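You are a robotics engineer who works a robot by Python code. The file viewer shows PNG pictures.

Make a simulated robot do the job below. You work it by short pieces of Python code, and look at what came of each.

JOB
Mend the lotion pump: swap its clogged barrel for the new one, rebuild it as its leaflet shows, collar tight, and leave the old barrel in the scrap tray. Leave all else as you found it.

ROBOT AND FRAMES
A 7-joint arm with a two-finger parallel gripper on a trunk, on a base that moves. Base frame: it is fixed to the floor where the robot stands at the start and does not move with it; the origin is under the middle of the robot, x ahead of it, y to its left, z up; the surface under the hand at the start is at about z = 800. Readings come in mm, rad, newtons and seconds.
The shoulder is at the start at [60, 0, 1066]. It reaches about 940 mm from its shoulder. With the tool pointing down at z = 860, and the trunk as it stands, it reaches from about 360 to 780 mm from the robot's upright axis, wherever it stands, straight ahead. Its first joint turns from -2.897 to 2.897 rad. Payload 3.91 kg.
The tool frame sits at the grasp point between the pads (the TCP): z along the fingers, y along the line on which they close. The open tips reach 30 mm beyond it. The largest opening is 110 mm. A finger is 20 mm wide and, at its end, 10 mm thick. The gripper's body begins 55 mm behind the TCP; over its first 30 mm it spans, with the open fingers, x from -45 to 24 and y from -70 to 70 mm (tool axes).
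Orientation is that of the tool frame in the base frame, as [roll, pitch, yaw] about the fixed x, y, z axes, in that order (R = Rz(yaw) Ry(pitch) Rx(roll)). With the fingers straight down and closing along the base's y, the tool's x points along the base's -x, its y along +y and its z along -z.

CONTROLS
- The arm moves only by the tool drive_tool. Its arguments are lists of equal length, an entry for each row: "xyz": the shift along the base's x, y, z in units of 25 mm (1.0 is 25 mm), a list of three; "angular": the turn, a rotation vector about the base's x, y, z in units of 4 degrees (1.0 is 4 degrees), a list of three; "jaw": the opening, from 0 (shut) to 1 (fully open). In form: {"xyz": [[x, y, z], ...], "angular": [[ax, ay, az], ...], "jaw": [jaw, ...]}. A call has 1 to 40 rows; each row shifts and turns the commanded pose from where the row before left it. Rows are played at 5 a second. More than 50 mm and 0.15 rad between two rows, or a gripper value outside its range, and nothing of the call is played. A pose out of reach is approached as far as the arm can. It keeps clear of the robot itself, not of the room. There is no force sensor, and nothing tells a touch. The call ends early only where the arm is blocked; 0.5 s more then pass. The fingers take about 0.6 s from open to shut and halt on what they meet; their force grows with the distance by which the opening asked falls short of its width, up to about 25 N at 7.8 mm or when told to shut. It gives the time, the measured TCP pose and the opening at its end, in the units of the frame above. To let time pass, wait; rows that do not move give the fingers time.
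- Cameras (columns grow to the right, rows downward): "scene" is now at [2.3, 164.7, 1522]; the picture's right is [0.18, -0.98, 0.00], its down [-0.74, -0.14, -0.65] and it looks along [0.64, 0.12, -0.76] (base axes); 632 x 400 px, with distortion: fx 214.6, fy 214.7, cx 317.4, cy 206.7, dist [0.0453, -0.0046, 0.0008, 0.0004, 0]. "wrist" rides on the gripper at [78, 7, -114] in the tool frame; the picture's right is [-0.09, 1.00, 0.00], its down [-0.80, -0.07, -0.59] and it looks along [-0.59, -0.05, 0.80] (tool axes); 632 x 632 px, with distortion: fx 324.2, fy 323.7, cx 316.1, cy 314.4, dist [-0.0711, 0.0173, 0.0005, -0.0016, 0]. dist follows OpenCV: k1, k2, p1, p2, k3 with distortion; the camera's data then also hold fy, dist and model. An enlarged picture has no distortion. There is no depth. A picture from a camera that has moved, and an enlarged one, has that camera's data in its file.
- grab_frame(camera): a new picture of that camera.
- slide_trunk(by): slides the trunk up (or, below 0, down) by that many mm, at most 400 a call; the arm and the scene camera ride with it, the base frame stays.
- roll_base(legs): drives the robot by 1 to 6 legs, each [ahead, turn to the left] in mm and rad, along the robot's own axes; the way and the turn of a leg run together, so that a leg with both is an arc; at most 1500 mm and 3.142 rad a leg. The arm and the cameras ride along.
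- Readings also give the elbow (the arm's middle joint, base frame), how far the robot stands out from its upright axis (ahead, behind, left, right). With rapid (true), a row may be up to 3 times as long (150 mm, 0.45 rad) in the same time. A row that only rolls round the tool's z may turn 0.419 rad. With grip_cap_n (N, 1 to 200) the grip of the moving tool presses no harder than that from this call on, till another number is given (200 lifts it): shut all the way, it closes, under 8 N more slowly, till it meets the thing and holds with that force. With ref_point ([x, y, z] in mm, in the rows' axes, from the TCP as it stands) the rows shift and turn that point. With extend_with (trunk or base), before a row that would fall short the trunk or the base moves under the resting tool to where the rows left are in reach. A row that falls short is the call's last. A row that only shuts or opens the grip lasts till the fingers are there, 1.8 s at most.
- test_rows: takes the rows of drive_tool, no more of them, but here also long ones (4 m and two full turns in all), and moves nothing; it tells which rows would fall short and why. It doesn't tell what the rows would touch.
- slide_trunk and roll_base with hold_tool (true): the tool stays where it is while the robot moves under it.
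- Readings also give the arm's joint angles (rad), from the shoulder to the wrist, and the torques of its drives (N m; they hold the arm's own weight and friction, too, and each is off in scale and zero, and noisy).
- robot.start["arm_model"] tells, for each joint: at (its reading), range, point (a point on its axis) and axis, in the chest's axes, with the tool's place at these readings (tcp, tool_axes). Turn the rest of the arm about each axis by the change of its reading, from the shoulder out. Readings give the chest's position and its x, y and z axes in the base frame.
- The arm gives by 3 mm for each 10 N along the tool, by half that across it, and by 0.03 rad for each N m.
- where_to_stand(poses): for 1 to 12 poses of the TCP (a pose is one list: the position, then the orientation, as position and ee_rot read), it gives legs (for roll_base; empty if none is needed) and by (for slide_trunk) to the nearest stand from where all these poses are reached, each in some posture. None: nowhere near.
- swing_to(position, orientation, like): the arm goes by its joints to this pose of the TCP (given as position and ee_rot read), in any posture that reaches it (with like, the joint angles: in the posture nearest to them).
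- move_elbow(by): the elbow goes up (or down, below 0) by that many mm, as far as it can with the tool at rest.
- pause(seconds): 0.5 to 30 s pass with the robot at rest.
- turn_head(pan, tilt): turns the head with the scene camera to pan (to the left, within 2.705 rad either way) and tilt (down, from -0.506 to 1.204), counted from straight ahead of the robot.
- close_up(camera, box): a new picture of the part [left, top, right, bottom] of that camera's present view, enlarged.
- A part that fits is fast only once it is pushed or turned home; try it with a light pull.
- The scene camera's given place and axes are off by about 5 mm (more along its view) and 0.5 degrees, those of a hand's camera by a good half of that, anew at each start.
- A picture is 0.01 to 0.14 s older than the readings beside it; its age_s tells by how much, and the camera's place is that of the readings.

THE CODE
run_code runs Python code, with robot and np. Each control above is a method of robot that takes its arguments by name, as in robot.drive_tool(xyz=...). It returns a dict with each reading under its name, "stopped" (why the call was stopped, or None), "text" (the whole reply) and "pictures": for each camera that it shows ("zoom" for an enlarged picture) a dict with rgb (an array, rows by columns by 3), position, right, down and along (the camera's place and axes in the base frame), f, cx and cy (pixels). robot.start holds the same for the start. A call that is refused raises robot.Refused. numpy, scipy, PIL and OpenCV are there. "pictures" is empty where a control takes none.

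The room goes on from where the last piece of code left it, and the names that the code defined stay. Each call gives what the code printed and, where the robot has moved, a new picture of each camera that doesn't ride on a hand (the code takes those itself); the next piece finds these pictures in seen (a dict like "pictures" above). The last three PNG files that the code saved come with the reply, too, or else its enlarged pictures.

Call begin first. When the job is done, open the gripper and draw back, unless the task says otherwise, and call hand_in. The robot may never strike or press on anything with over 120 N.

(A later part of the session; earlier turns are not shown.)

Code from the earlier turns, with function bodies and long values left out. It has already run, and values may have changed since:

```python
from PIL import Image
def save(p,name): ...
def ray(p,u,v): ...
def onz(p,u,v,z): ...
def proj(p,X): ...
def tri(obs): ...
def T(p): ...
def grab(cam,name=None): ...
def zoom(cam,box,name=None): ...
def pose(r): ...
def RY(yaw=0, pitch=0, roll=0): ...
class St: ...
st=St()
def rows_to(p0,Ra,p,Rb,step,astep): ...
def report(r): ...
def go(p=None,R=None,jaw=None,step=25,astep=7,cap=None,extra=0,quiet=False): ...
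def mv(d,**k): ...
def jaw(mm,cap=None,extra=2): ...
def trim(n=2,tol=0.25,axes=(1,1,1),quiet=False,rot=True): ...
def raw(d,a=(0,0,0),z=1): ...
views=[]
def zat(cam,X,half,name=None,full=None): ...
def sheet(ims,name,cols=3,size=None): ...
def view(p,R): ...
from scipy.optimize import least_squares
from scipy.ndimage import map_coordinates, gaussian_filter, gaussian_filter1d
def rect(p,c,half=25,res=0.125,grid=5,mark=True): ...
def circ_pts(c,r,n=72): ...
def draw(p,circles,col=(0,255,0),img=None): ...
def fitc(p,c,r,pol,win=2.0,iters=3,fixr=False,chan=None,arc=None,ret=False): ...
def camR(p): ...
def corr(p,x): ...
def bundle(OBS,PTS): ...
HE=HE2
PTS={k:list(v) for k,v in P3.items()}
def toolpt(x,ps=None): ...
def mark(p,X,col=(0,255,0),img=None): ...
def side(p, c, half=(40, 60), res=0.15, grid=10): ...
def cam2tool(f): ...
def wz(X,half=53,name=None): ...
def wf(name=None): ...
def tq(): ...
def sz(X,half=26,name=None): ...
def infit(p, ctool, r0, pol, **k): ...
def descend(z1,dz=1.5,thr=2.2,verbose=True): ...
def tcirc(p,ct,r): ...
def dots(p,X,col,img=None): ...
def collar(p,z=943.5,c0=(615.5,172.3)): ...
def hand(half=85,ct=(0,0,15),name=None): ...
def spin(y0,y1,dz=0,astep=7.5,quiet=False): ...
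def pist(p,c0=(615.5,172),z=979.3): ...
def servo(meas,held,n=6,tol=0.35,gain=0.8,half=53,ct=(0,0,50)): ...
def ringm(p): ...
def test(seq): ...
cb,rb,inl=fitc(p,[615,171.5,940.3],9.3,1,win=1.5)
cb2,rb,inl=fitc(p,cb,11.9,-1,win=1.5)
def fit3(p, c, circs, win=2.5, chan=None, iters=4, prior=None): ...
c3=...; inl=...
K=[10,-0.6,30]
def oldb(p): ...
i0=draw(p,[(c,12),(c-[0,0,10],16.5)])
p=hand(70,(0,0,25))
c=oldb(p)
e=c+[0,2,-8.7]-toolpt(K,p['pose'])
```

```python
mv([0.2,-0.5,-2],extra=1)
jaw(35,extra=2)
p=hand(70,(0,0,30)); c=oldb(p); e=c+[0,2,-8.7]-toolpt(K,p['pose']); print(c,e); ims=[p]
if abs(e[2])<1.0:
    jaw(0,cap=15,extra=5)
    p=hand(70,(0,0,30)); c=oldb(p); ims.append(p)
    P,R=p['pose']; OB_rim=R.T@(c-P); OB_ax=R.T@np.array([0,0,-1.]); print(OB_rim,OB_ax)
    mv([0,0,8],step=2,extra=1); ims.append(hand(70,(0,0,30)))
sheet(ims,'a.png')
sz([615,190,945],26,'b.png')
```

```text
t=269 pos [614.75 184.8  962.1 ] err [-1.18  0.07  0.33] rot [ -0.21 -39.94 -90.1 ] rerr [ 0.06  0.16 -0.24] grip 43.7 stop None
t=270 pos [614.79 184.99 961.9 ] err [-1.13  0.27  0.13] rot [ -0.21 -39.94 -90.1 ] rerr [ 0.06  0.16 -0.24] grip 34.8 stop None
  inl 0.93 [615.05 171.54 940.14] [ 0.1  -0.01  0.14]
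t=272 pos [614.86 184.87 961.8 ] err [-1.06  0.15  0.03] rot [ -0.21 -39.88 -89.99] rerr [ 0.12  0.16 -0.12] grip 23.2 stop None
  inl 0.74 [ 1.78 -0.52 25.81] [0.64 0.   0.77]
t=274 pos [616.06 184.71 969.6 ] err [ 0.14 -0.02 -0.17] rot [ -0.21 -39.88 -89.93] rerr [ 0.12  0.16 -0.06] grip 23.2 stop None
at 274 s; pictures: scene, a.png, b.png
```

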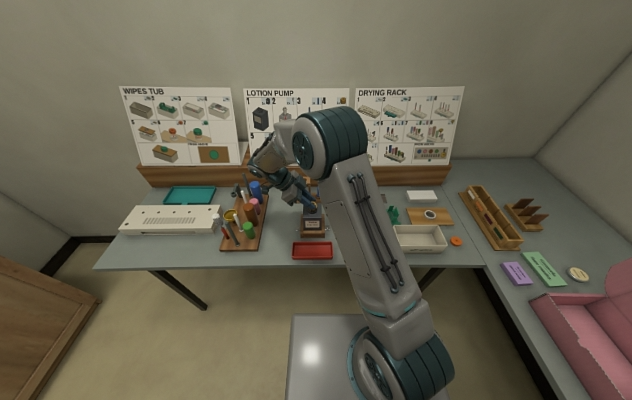

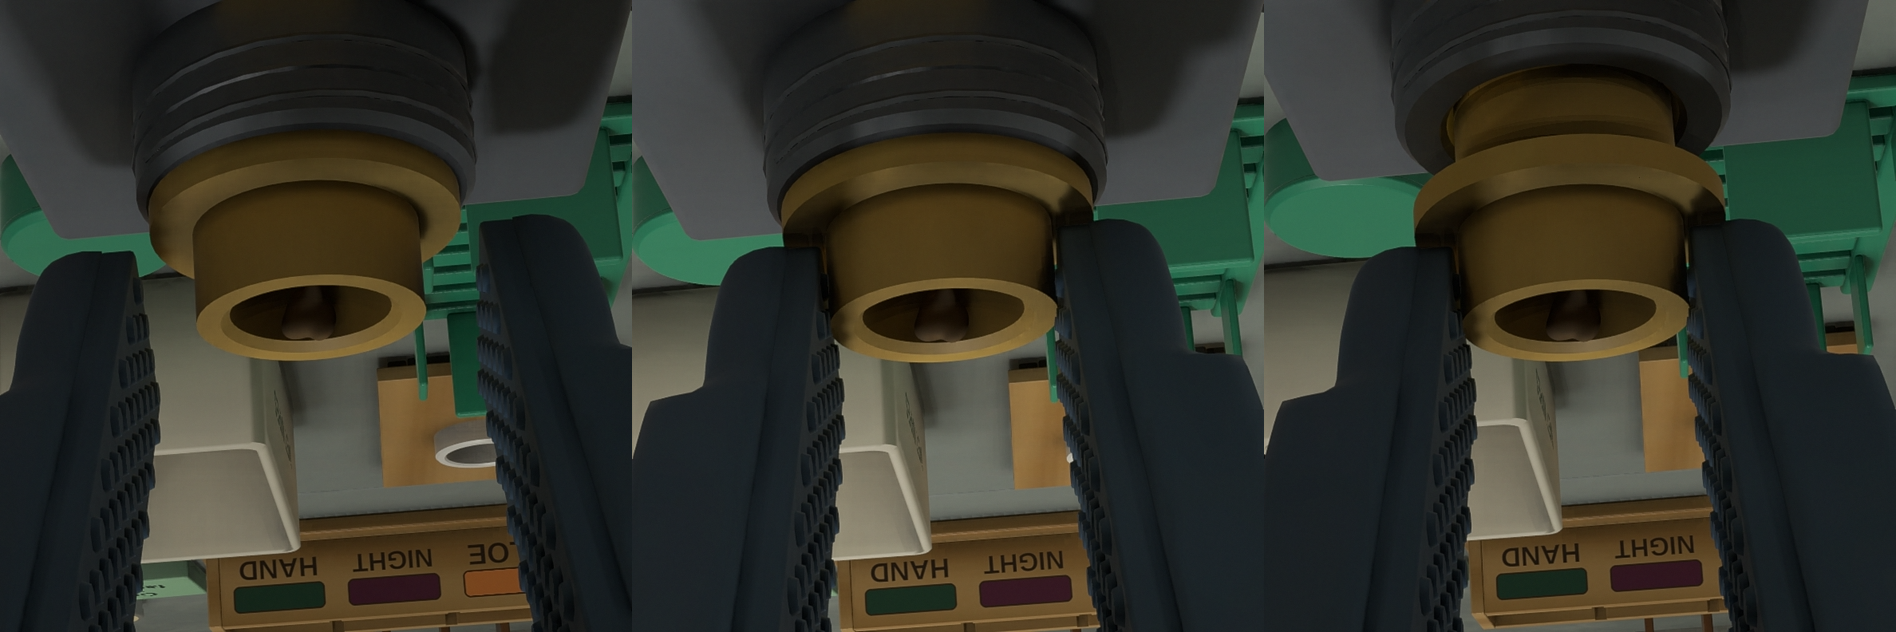

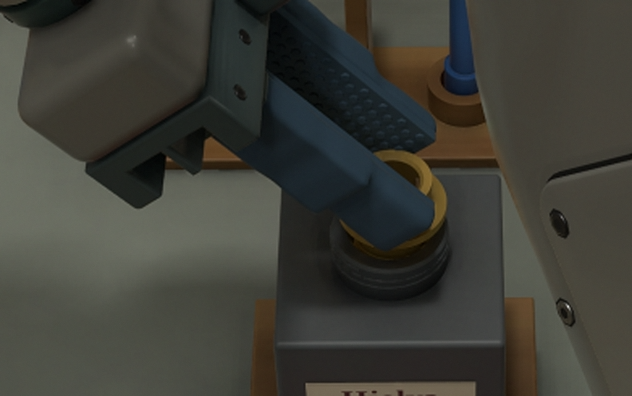

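```python
mv([0,0,35],step=3,extra=1); a=hand(120,(10,0,30))
mv([0,0,90],step=8,extra=2); b=wf()
sheet([a,b],'a.png',cols=2)
sz([615,180,1000],45,'b.png')
```

```text
t=276 pos [ 614.9   185.48 1005.5 ] err [-1.02  0.75  0.73] rot [ -0.21 -39.94 -90.1 ] rerr [ 0.06  0.16 -0.24] grip 23.2 stop None
t=280 pos [ 614.82  184.68 1094.3 ] err [-1.1  -0.05 -0.47] rot [ -0.21 -39.94 -90.1 ] rerr [ 0.06  0.16 -0.24] grip 23.2 stop None
at 280 s; pictures: scene, a.png, b.png
```

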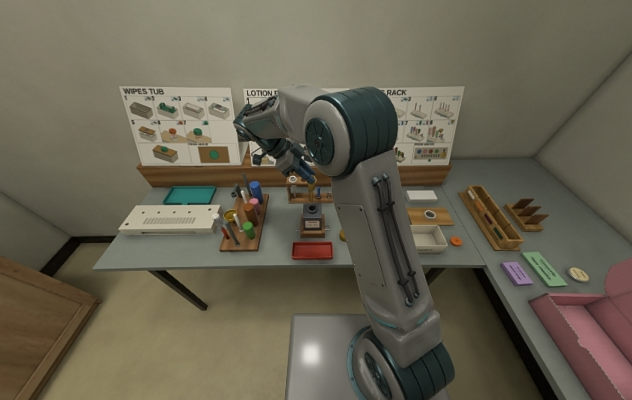

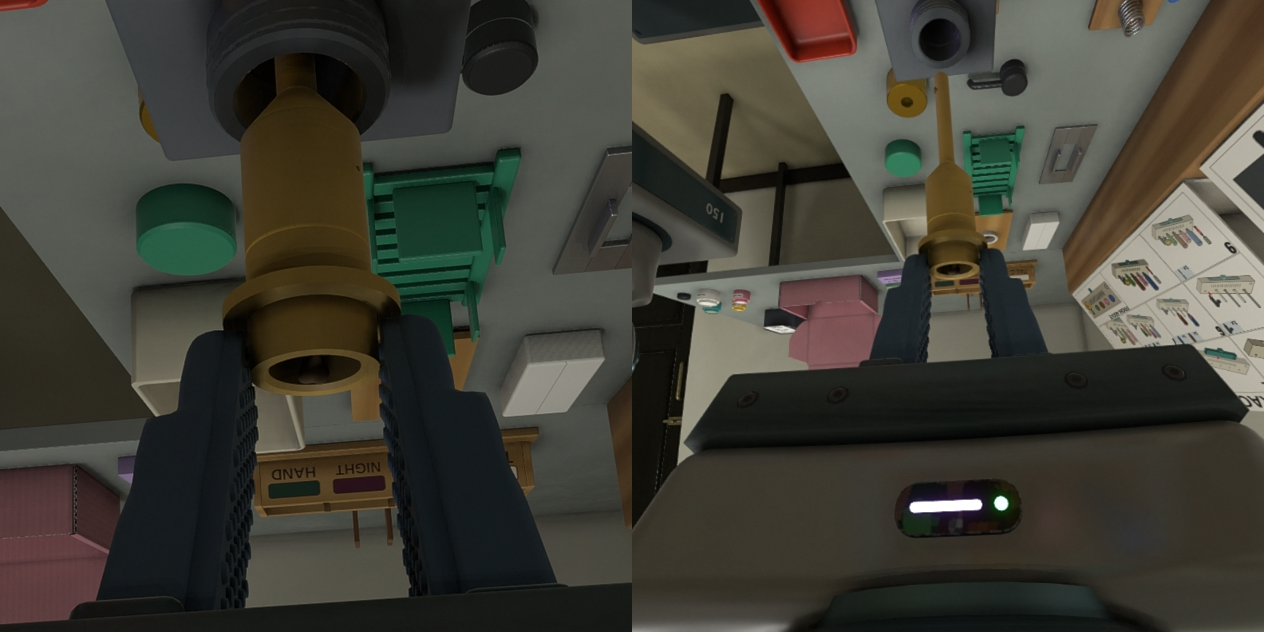

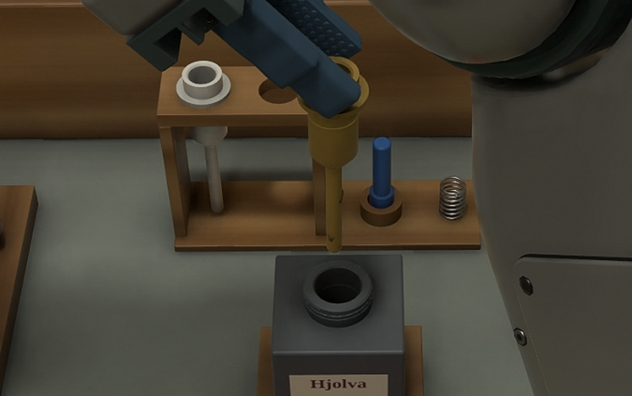

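```python
L=np.arange(100,130,4); print(list(zip(L,proj(b,toolpt(OB_rim+L[:,None]*OB_ax,b['pose'])).round(1).tolist())))
go([540,150,1100],RY(-90,0),astep=5,quiet=True)
go([510,100,1020],RY(-90,-43),astep=5,extra=2); print(st.r['elbow'],st.r['joint angles'])
go([506.5,100,900],step=15,extra=2); print(st.r['elbow'],st.r['joint angles'])
p=wf()
P,R=p['pose']; print('rim',toolpt(OB_rim,p['pose']),'axis',R@OB_ax)
o=mark(p,toolpt(OB_rim+np.array([0,10,116])[:,None]*OB_ax,p['pose']))
Image.fromarray(o).save('a.png')
sz([506,160,840],50,'b.png')
```

```text
[(np.int64(100), [311.2, 104.2]), (np.int64(104), [310.8, 98.7]), (np.int64(108), [310.5, 93.3]), (np.int64(112), [310.1, 88.0]), (np.int64(116), [309.8, 82.8]), (np.int64(120), [309.4, 77.6]), (np.int64(124), [309.0, 72.5]), (np.int64(128), [308.7, 67.5])]
t=284 pos [ 510.52  101.33 1021.5 ] err [0.52 1.33 1.5 ] rot [  0.38  43.09 -89.59] rerr [ 0.09 -0.28  0.15] grip 23.2 stop None
[270.8, 38.2, 1432.6] [0.248, 0.215, 0.152, 2.3, 0.923, 0.967, 0.791]
t=286 pos [506.03 102.34 901.5 ] err [-0.47  2.34  1.5 ] rot [  0.38  43.09 -89.53] rerr [ 0.09 -0.28  0.21] grip 23.2 stop None
[381.2, 28.1, 1377.4] [0.297, 0.527, 0.211, 2.356, 1.124, 0.724, 0.422]
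rim [506.44 119.53 882.91] axis [ 0.    0.99 -0.12]
at 286 s; pictures: scene, a.png, b.png
```

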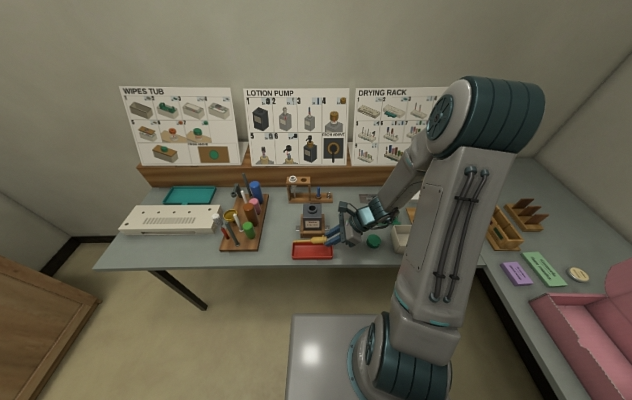

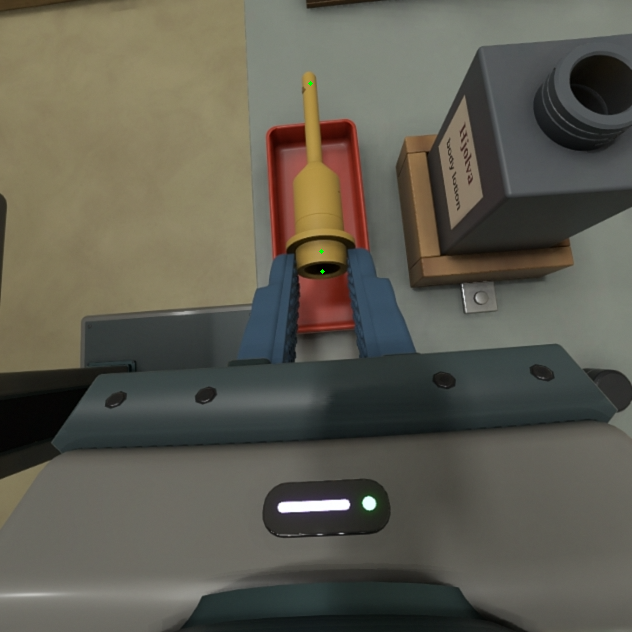

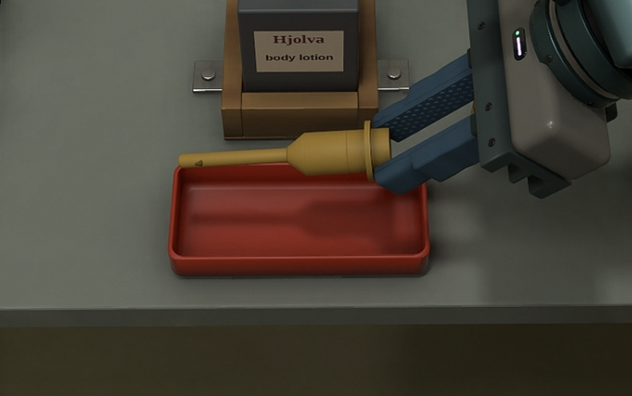

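```python
mv([0,-3,-40],step=10,extra=2)
p=hand(170,(30,0,50))
print('rim',toolpt(OB_rim,p['pose']),'tip',toolpt(OB_rim+123*OB_ax,p['pose']))
Image.fromarray(rect(p,[506,170,818],half=100,res=.25,grid=10)).save('a.png')
sz([506,150,830],45,'b.png')
```

```text
t=288 pos [505.13  97.41 860.3 ] err [-1.37  0.41  0.3 ] rot [  0.38  43.03 -89.59] rerr [ 0.03 -0.28  0.16] grip 23.2 stop None
rim [504.86 115.68 841.59] tip [504.99 237.75 826.49]
at 288 s; pictures: scene, a.png, b.png
```

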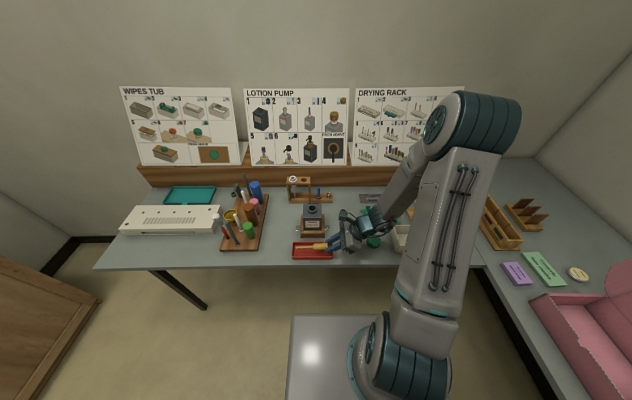

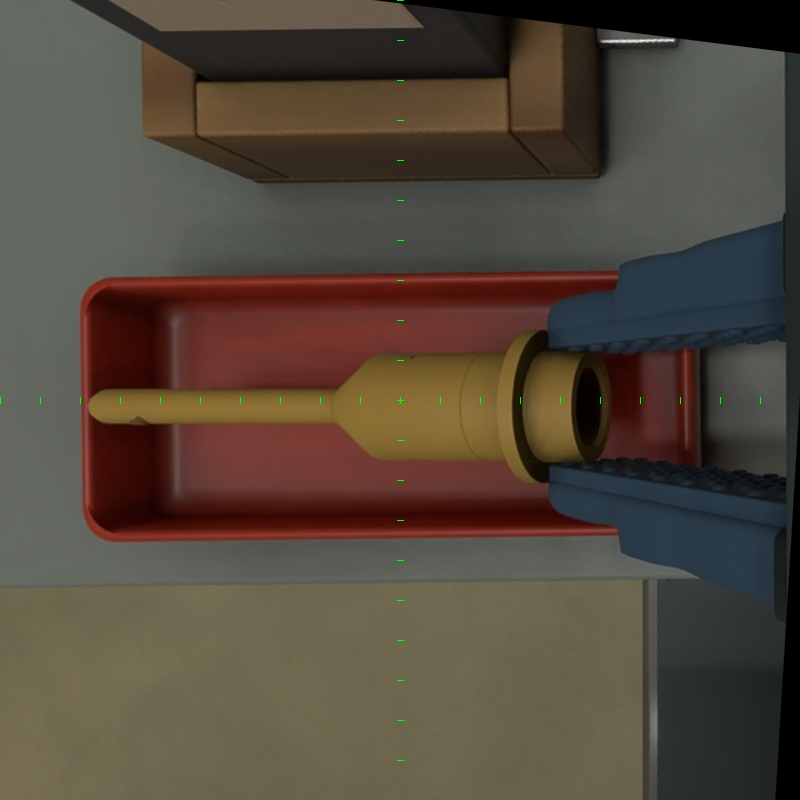

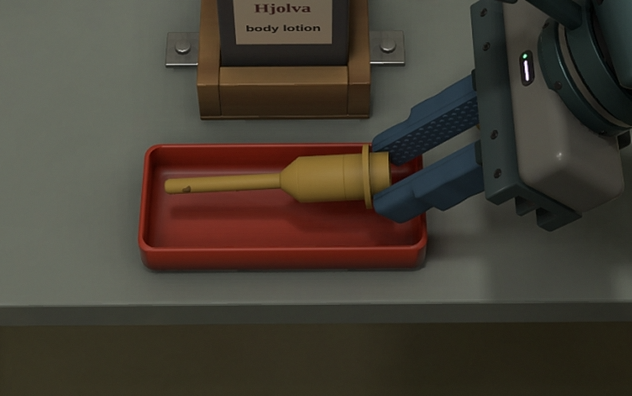

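```python
mv([0,1.5,-15],step=4,extra=1)
hit=descend(833.5,dz=1.5,thr=1.9)
p=hand(170,(30,0,50))
print(hit,'rim',toolpt(OB_rim,p['pose']),'tip',toolpt(OB_rim+123*OB_ax,p['pose']))
Image.fromarray(rect(p,[506,170,818],half=100,res=.25,grid=10)).save('a.png')
sz([506,150,815],36,'b.png')
```

```text
t=289 pos [505.83  99.61 845.5 ] err [-0.67  1.11  0.5 ] rot [  0.26  43.14 -89.59] rerr [ 0.14 -0.19  0.23] grip 23.2 stop None
cmd z 843.5 err [ 0.02  0.55 -0.3 ] tq [-14.71  -0.79   0.74]
cmd z 842.0 err [0.21 0.92 0.6 ] tq [-14.84  -1.1    0.76]
cmd z 840.5 err [-1.38  1.58  0.8 ] tq [-14.67  -0.86   0.77]
cmd z 839.0 err [-0.52  0.87 -0.3 ] tq [-14.65  -0.46   0.82]
cmd z 837.5 err [-0.19  1.42  0.7 ] tq [-14.38  -0.74   0.7 ]
cmd z 836.0 err [-0.19  1.42  2.1 ] tq [-13.68  -0.93   0.45]
True rim [505.5  117.98 818.45] tip [505.38 240.12 803.84]
at 293 s; pictures: scene, a.png, b.png
```

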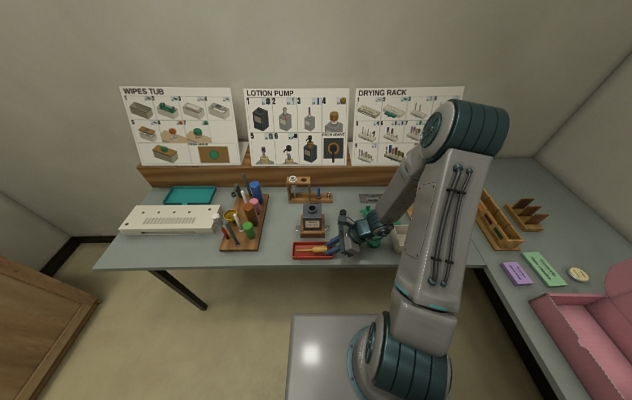

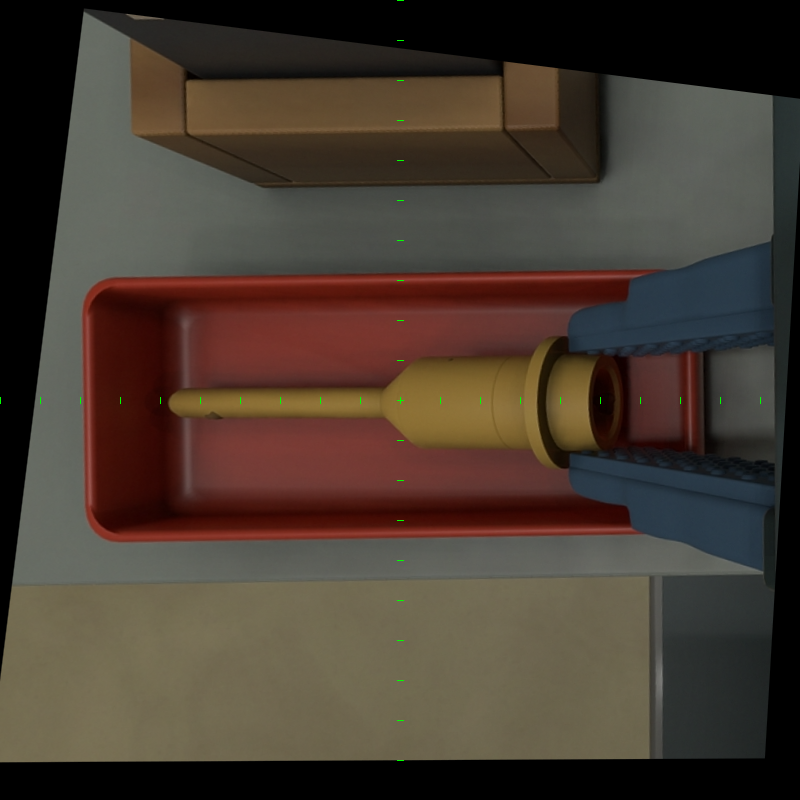

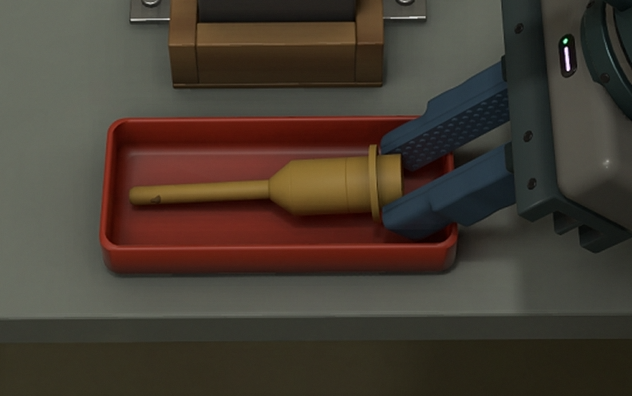

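```python
mv([0,0,1.5],extra=1); jaw(28,extra=4)
mv([0,-4,12],step=3,quiet=True)
mv([0,-10,40],step=8,extra=1)
sz([506,160,815],36,'b.png')
go([520,100,1020],quiet=True)
go([616,172,1040],RY(0),jaw=50/110,extra=2); print(st.r['elbow'],st.r['joint angles'])
p=wz([615.5,172,927],60)
NECK,r_,inl=fitc(p,[615,172,927],13,0,win=2); print(NECK,r_,inl)
sheet([p,rect(p,[615.5,172,927],half=25,res=.08)],'a.png',cols=2)
```

```text
t=293 pos [506.81 100.32 838.7 ] err [0.31 1.82 1.2 ] rot [  0.32  42.97 -89.64] rerr [-0.03 -0.23  0.14] grip 23.2 stop None
t=295 pos [507.02 100.37 838.5 ] err [0.52 1.87 1.  ] rot [ -0.32  43.03 -89.99] rerr [0.03 0.23 0.23] grip 28.2 stop None
t=298 pos [506.92  84.31 889.8 ] err [ 0.42 -0.19  0.3 ] rot [ -0.32  43.03 -89.99] rerr [0.03 0.23 0.23] grip 28.2 stop None
t=303 pos [ 616.03  174.06 1041.5 ] err [0.03 2.06 1.5 ] rot [-0.09  0.06  0.26] rerr [-0.09  0.06  0.26] grip 50.1 stop None
[314.4, 110.7, 1402.6] [-0.157, 0.389, 0.258, 1.772, -0.117, 0.997, 0.456]
[614.12 171.64 927.  ] 12.417984352298074 0.9777777777777777
at 303 s; pictures: scene, b.png, a.png
```

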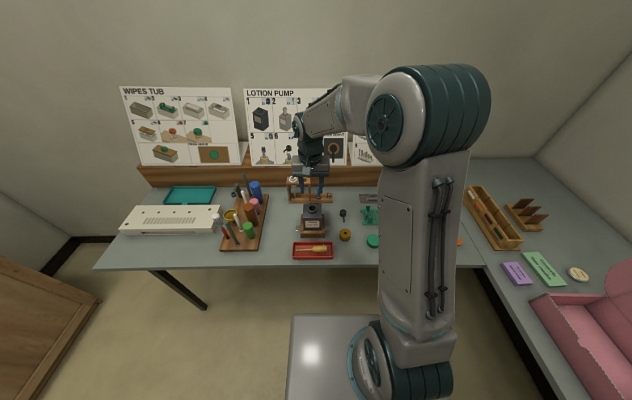

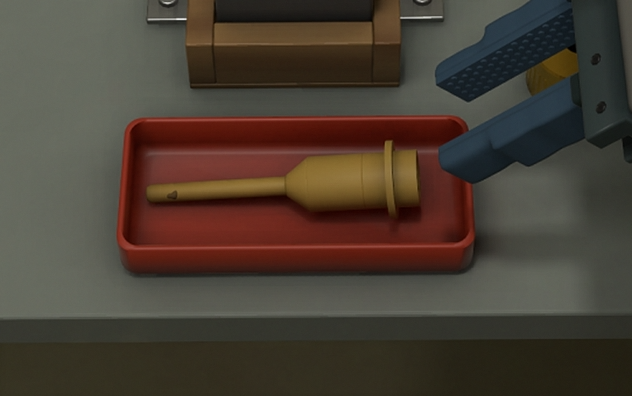

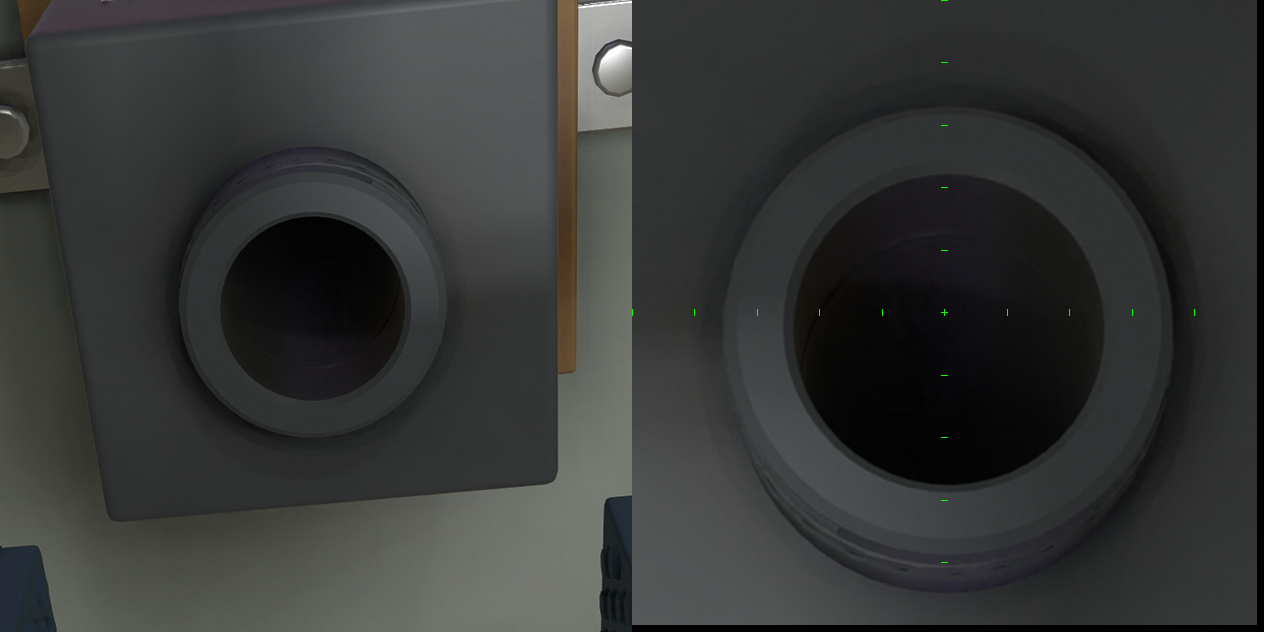

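```python
go([740,240,1040],quiet=True)
go([784,257,975],jaw=42/110,extra=2)
def rim(p):
    c3,inl=fit3(p,rim.c,[(0,11.95,-1,rim.arc),(-10,16.45,-1,(80,280))],win=2); rim.c=c3; print('  inl',round(inl,2),end=' '); return c3
rim.c=np.array(PTS['barrel']); rim.arc=(0,360)
p=hand(70,(0,0,35)); c=rim(p); TIP=[0,-.6,30]; e=c+[0,0,-8.7]-toolpt(TIP,p['pose']); print(c,e)
i0=draw(p,[(c,12),(c-[0,0,10],16.5)])
mv([e[0],e[1],e[2]+4],step=6,extra=2)
p=hand(70,(0,0,30)); c=rim(p); e=c+[0,0,-8.7]-toolpt(TIP,p['pose']); print(c,e)
sheet([i0,draw(p,[(c,12),(c-[0,0,10],16.5)])],'a.png',cols=2)
```

```text
t=306 pos [785.5  258.31 974.4 ] err [ 1.5   1.31 -0.6 ] rot [-0.15  0.    0.32] rerr [-0.15 -0.    0.32] grip 41.5 stop None
  inl 0.97 [784.13 256.38 925.7 ] [ -0.15   0.82 -26.85]
t=307 pos [785.03 258.92 953.9 ] err [1.18 1.11 1.75] rot [-0.15  0.    0.32] rerr [-0.15 -0.    0.32] grip 41.5 stop None
  inl 0.96 [784.25 257.06 926.62] [-0.48 -0.09 -5.36]
at 307 s; pictures: scene, a.png
```

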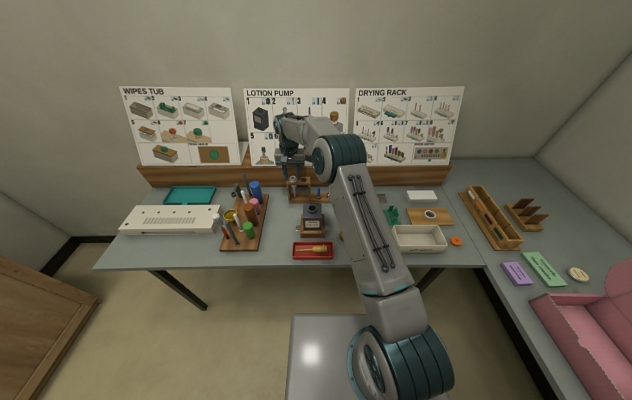

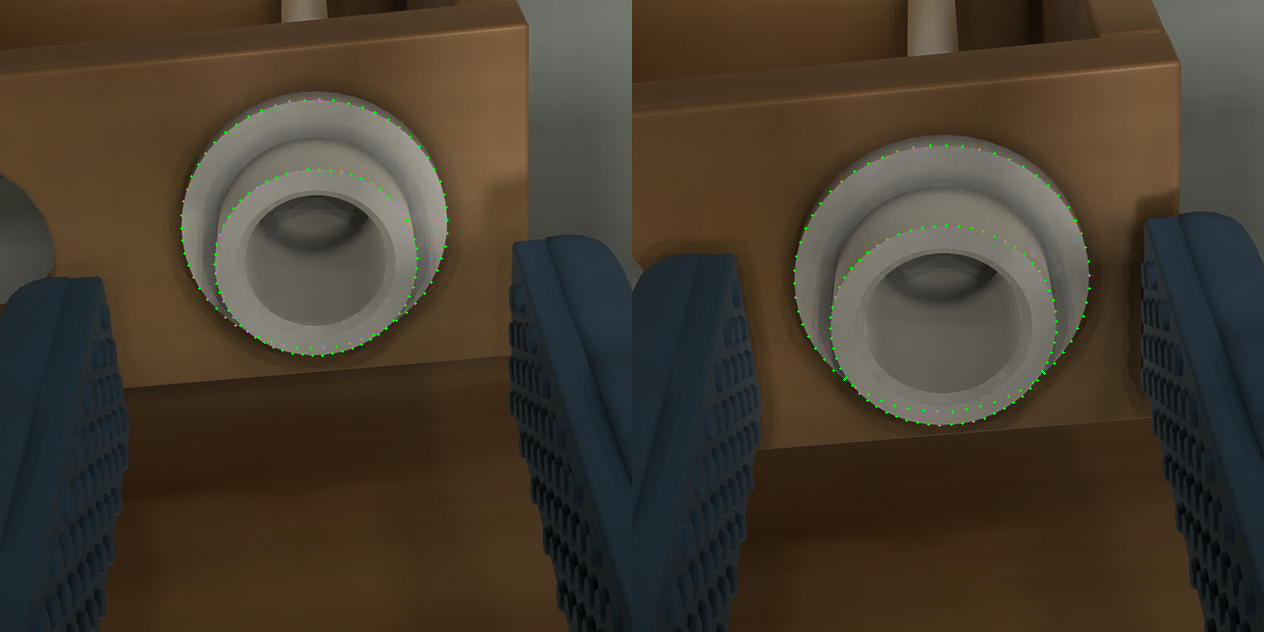

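```python
mv([e[0],e[1],e[2]],step=2,extra=2)
p=hand(70,(0,0,30)); c=rim(p); e=c+[0,0,-8.7]-toolpt(TIP,p['pose']); print(c,e)
if abs(e[2])>0.7:
    mv([0,0,e[2]],extra=2); p=hand(70,(0,0,30)); c=rim(p); e=c+[0,0,-8.7]-toolpt(TIP,p['pose']); print(c,e)
jaw(0,cap=18,extra=5)
p=hand(70,(0,0,30)); c=rim(p); P,R=p['pose']; NB=R.T@(c-P); print('rim in hand',NB); ims=[p]
mv([0,0,10],step=2,extra=1); print(tq()); ims.append(hand(70,(0,0,30)))
mv([0,0,40],step=4,extra=1); print(tq()); ims.append(hand(70,(0,0,30)))
sheet(ims,'a.png')
sz([784,240,910],30,'b.png')
```

```text
t=308 pos [785.61 259.72 948.5 ] err [2.24 1.99 1.71] rot [-0.15  0.    0.32] rerr [-0.15 -0.    0.32] grip 41.5 stop None
  inl 0.95 [783.69 257.37 925.7 ] [-0.36  0.48 -0.6 ]
t=310 pos [785.56 259.93 948.2 ] err [2.19 2.2  1.41] rot [-0.15  0.    0.32] rerr [-0.15 -0.    0.32] grip 23.0 stop None
  inl 0.66 rim in hand [ 0.7  -0.49 21.3 ]
t=311 pos [785.56 258.09 956.5 ] err [ 2.18  0.36 -0.29] rot [-0.15  0.11  0.32] rerr [-0.15  0.11  0.32] grip 23.0 stop None
[ -0.11 -24.72   1.5   -6.72   0.08   0.17   0.1 ]
t=314 pos [784.7  258.38 996.9 ] err [1.33 0.65 0.11] rot [-0.15  0.11  0.32] rerr [-0.15  0.11  0.32] grip 23.0 stop None
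[  0.16 -24.26   1.46  -6.96   0.04   0.13   0.06]
at 314 s; pictures: scene, a.png, b.png
```

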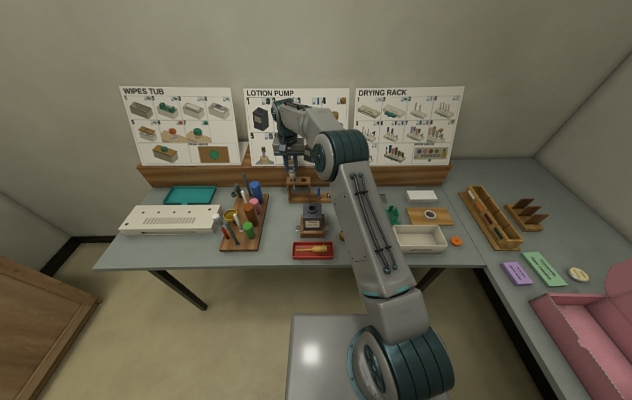

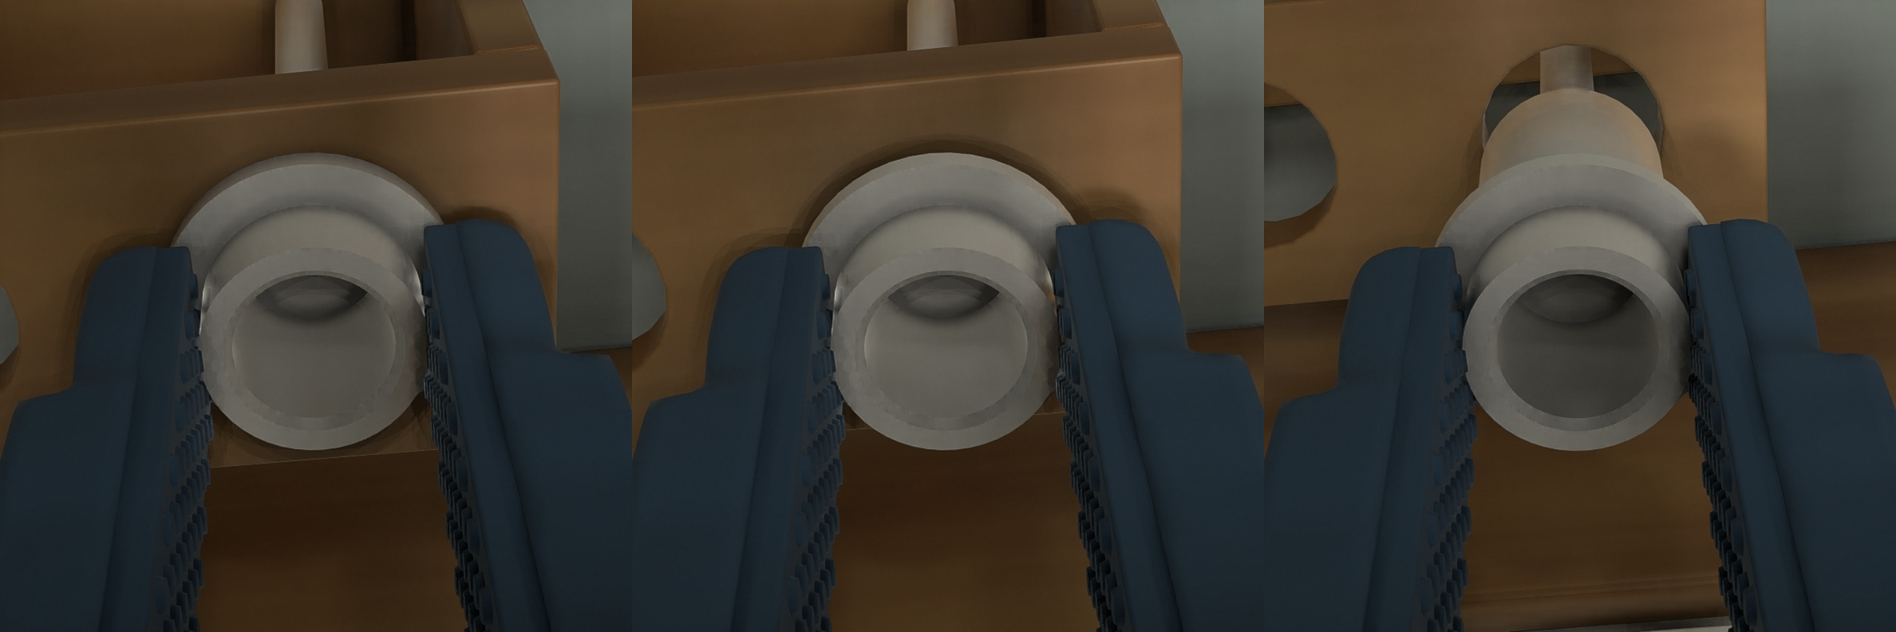

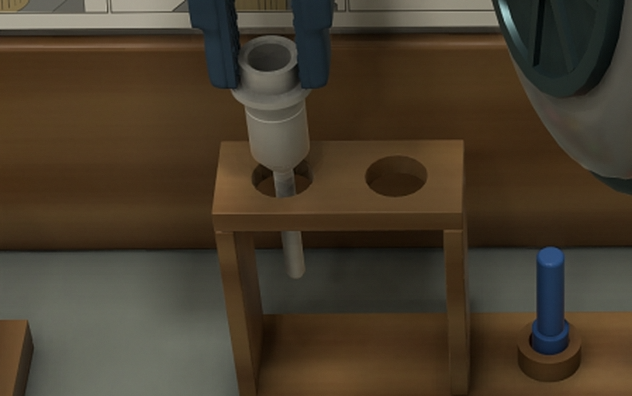

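```python
go([783,257.5,1092],step=10,extra=1)
sz([784,240,950],36,'b.png')
go([616,172,1092],step=18,extra=2)
p=hand(70,(0,0,90)); print(p['pose'][0])
def neck(p):
    c,r_,inl=fitc(p,neck.c,17,-1,win=1.5,arc=neck.arc); print('  r',round(r_,2),round(inl,2),end=' '); return c
neck.c=[614.8,171.7,927]; neck.arc=(60,300)
c=neck(p)
o=draw(p,[(c,17),(c,12.5)])
for z,r_ in [(0,12),(10,16.5),(42,12),(120,4)]: o=dots(p,tcirc(p,NB+[0,0,z],r_),(255,0,0),o)
print(c,toolpt(NB+[0,0,123],p['pose']))
sheet([p,o],'a.png',cols=2)
sz([615,172,975],36,'c.png')
```

```text
t=316 pos [ 782.68  259.45 1092.1 ] err [-0.32  1.95  0.1 ] rot [-0.15  0.11  0.32] rerr [-0.15  0.11  0.32] grip 23.0 stop None
t=319 pos [ 617.01  172.92 1093.  ] err [1.01 0.92 1.  ] rot [-0.15  0.11  0.32] rerr [-0.15  0.11  0.32] grip 23.0 stop None
[ 615.69  172.07 1093.84]
  r 17.53 0.7 [614.5  171.28 927.  ] [614.74 171.31 949.56]
at 319 s; pictures: scene, b.png, a.png, c.png
```

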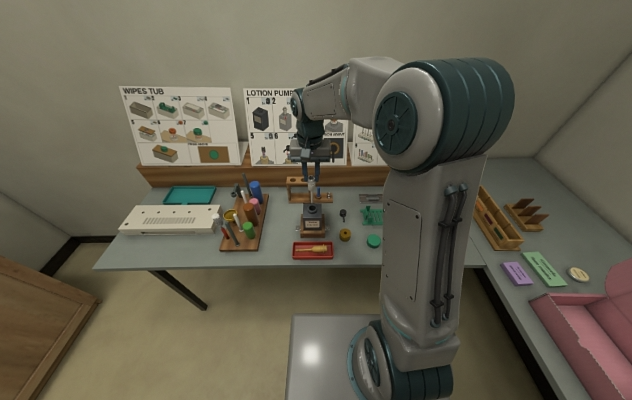

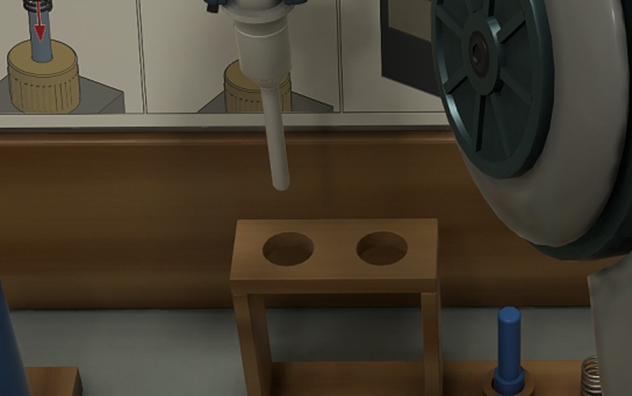

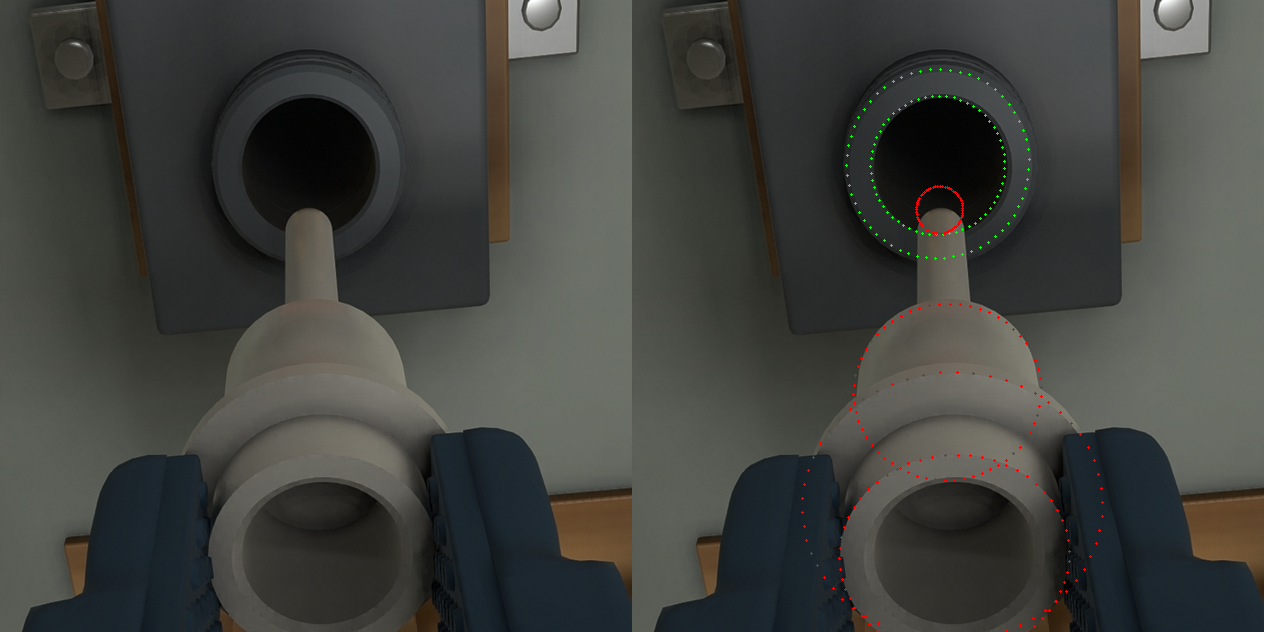

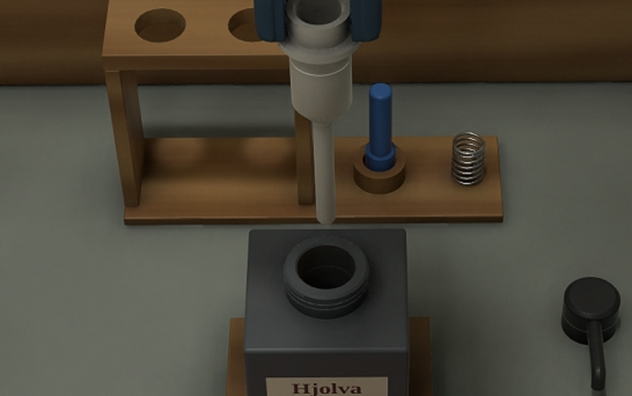

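```python
go([616.3,172.3,1012],step=8,extra=2)
def neck(p):
    c,r_,inl=fitc(p,neck.c,12.5,1,win=1.5,arc=neck.arc); print('  r',round(r_,2),round(inl,2),end=' '); return c
neck.c=[614.8,171.7,926.3]; neck.arc=(90,270)
p=hand(70,(0,0,60)); c=neck(p); print(c,toolpt(NB+[0,0,44],p['pose']))
o=draw(p,[(c+[0,0,.7],17),(c,12.5)])
for z,r_ in [(0,12),(10,16.5),(44,12)]: o=dots(p,tcirc(p,NB+[0,0,z],r_),(255,0,0),o)
sheet([p,o],'a.png',cols=2)
sz([615,172,950],26,'c.png')
```

```text
t=322 pos [ 617.9   173.23 1012.2 ] err [1.6  0.93 0.2 ] rot [-0.15  0.    0.32] rerr [-0.15 -0.    0.32] grip 23.0 stop None
  r 12.95 0.64 [617.47 171.61 926.3 ] [616.82 170.88 947.16]
at 322 s; pictures: scene, a.png, c.png
```

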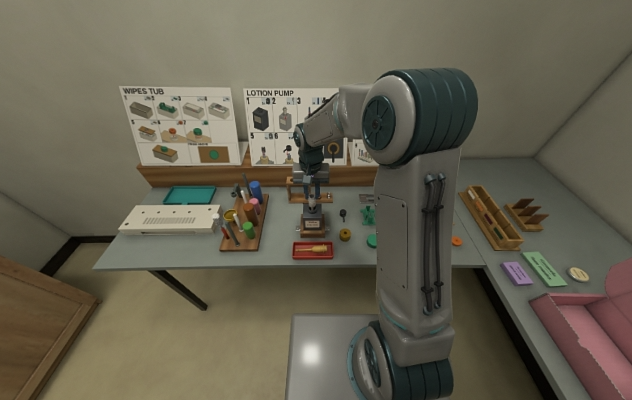

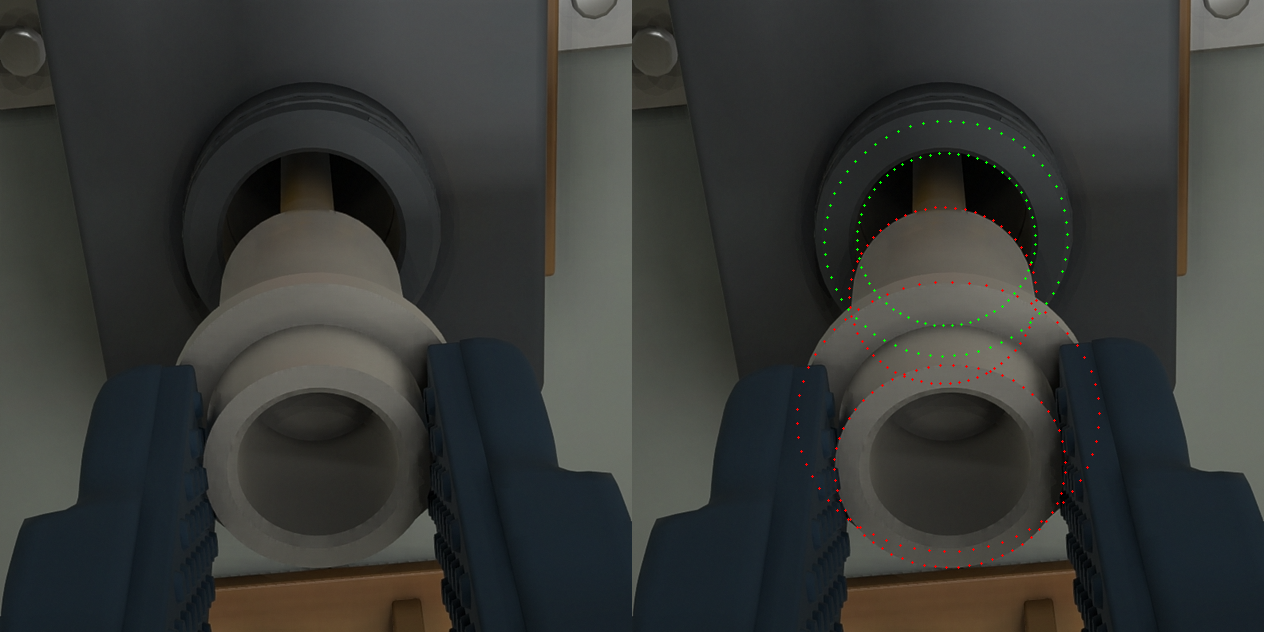

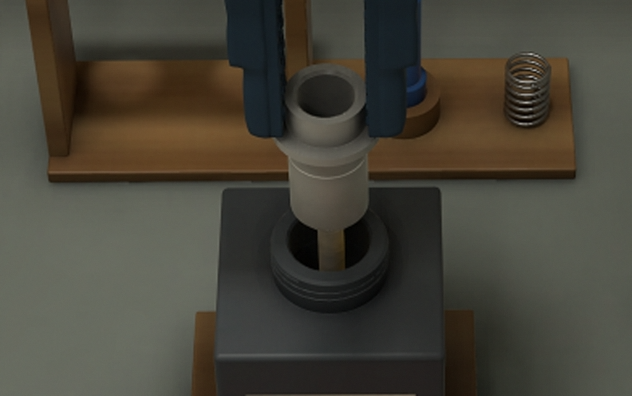

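```python
def neck(p):
    c,r_,inl=fitc(p,neck.c,12.5,1,win=1.5,arc=(115,245),fixr=True); print('  r',round(r_,2),round(inl,2),end=' '); return c
neck.c=[616,171.5,926.3]
go([616,172.6,1000],step=4,extra=2)
p,c=servo(neck,NB+[0,0,44],ct=(0,0,55),half=70,tol=0.45,n=4)
o=draw(p,[(c+[0,0,.7],17),(c,12.5)])
hit=descend(975,dz=2.5,thr=2.5)
p2=hand(70,(0,0,40))
sheet([o,p2],'a.png',cols=2)
sz([615,172,940],26,'c.png')
```

```text
t=323 pos [ 616.12  172.61 1000.8 ] err [0.12 0.01 0.8 ] rot [-0.15  0.11  0.32] rerr [-0.15  0.11  0.32] grip 23.0 stop None
  r 12.5 0.9 target [615.37 172.19 926.3 ] held [616.15 172.11 934.35] err [-0.78  0.08 -8.05]
  r 12.5 0.89 target [615.44 172.22 926.3 ] held [616.28 172.09 934.45] err [-0.84  0.12 -8.15]
  r 12.5 0.84 target [613.53 171.6  926.3 ] held [613.45 171.54 934.38] err [ 0.07  0.06 -8.08]
cmd z 997.5 err [1.95 0.85 1.1 ] tq [-15.83  -5.47  -0.01]
cmd z 995.0 err [0.83 1.82 1.7 ] tq [-15.73  -5.6   -0.01]
cmd z 992.5 err [0.61 0.84 0.5 ] tq [-15.46  -6.22  -0.06]
cmd z 990.0 err [1.32 0.79 0.1 ] tq [-16.01  -5.31   0.16]
cmd z 987.5 err [ 0.9  -1.07 -0.8 ] tq [-15.54  -5.73  -0.03]
cmd z 985.0 err [ 2.46  0.84 -0.2 ] tq [-16.04  -6.35  -0.18]
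cmd z 982.5 err [ 1.58  1.04 -0.3 ] tq [-15.73  -6.03   0.02]
cmd z 980.0 err [0.65 1.45 0.3 ] tq [-15.96  -5.97   0.06]
cmd z 977.5 err [1.91 1.17 0.2 ] tq [-15.76  -6.07   0.05]
cmd z 975.0 err [ 1.21  1.22 -1.6 ] tq [-15.94  -6.07   0.09]
at 329 s; pictures: scene, a.png, c.png
```

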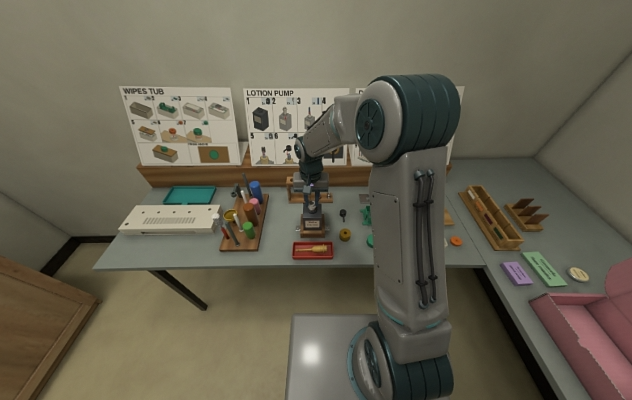

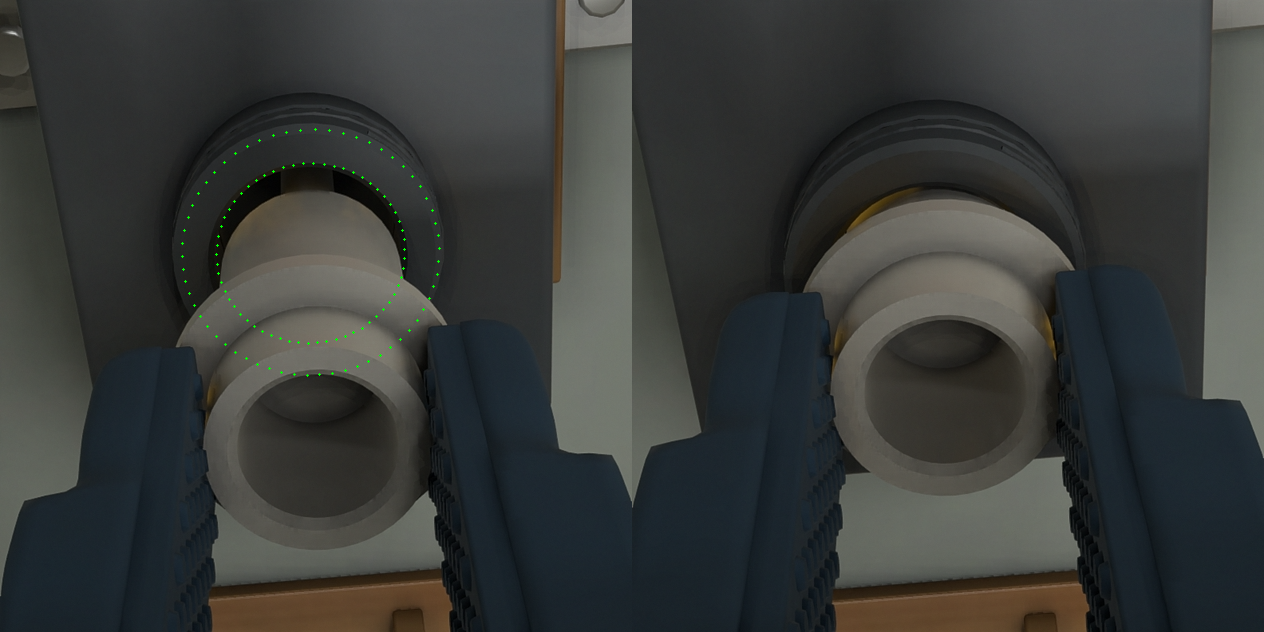

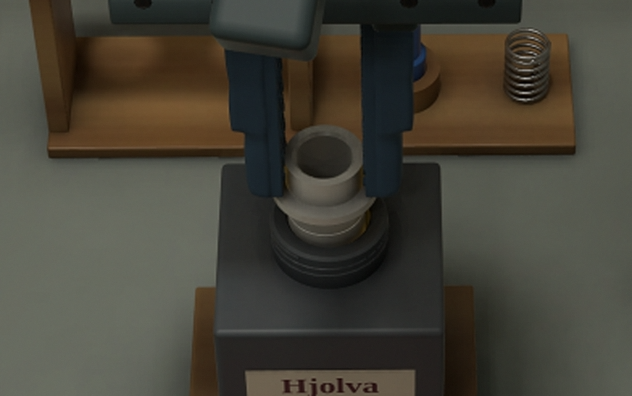

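```python
hit=descend(956,dz=2,thr=4)
p2=hand(70,(0,0,40),'a.png'); print(p2['pose'][0],toolpt(NB,p2['pose']))
sz([615,172,940],26,'c.png')
```

```text
cmd z 973.0 err [1.33 0.38 0.3 ] tq [-15.53  -5.24  -0.11]
cmd z 971.0 err [ 2.84  0.24 -0.4 ] tq [-15.93  -5.23   0.06]
cmd z 969.0 err [ 0.92  1.29 -0.1 ] tq [-15.88  -5.27  -0.03]
cmd z 967.0 err [-0.32  0.33  0.2 ] tq [-15.86  -5.37  -0.12]
cmd z 965.0 err [2.16 0.91 0.6 ] tq [-15.85  -5.44  -0.08]
cmd z 963.0 err [1.07 0.13 1.1 ] tq [-16.05  -5.75   0.09]
cmd z 961.0 err [ 0.83 -0.03  0.8 ] tq [-16.19  -5.08   0.04]
cmd z 959.0 err [ 0.93 -0.05  2.5 ] tq [-14.09  -3.01   0.35]
cmd z 957.0 err [ 0.81 -0.12  4.5 ] tq [-12.48  -2.92  -0.04]
[616.17 171.81 961.47] [615.5  171.29 940.17]
at 334 s; pictures: scene, a.png, c.png
```

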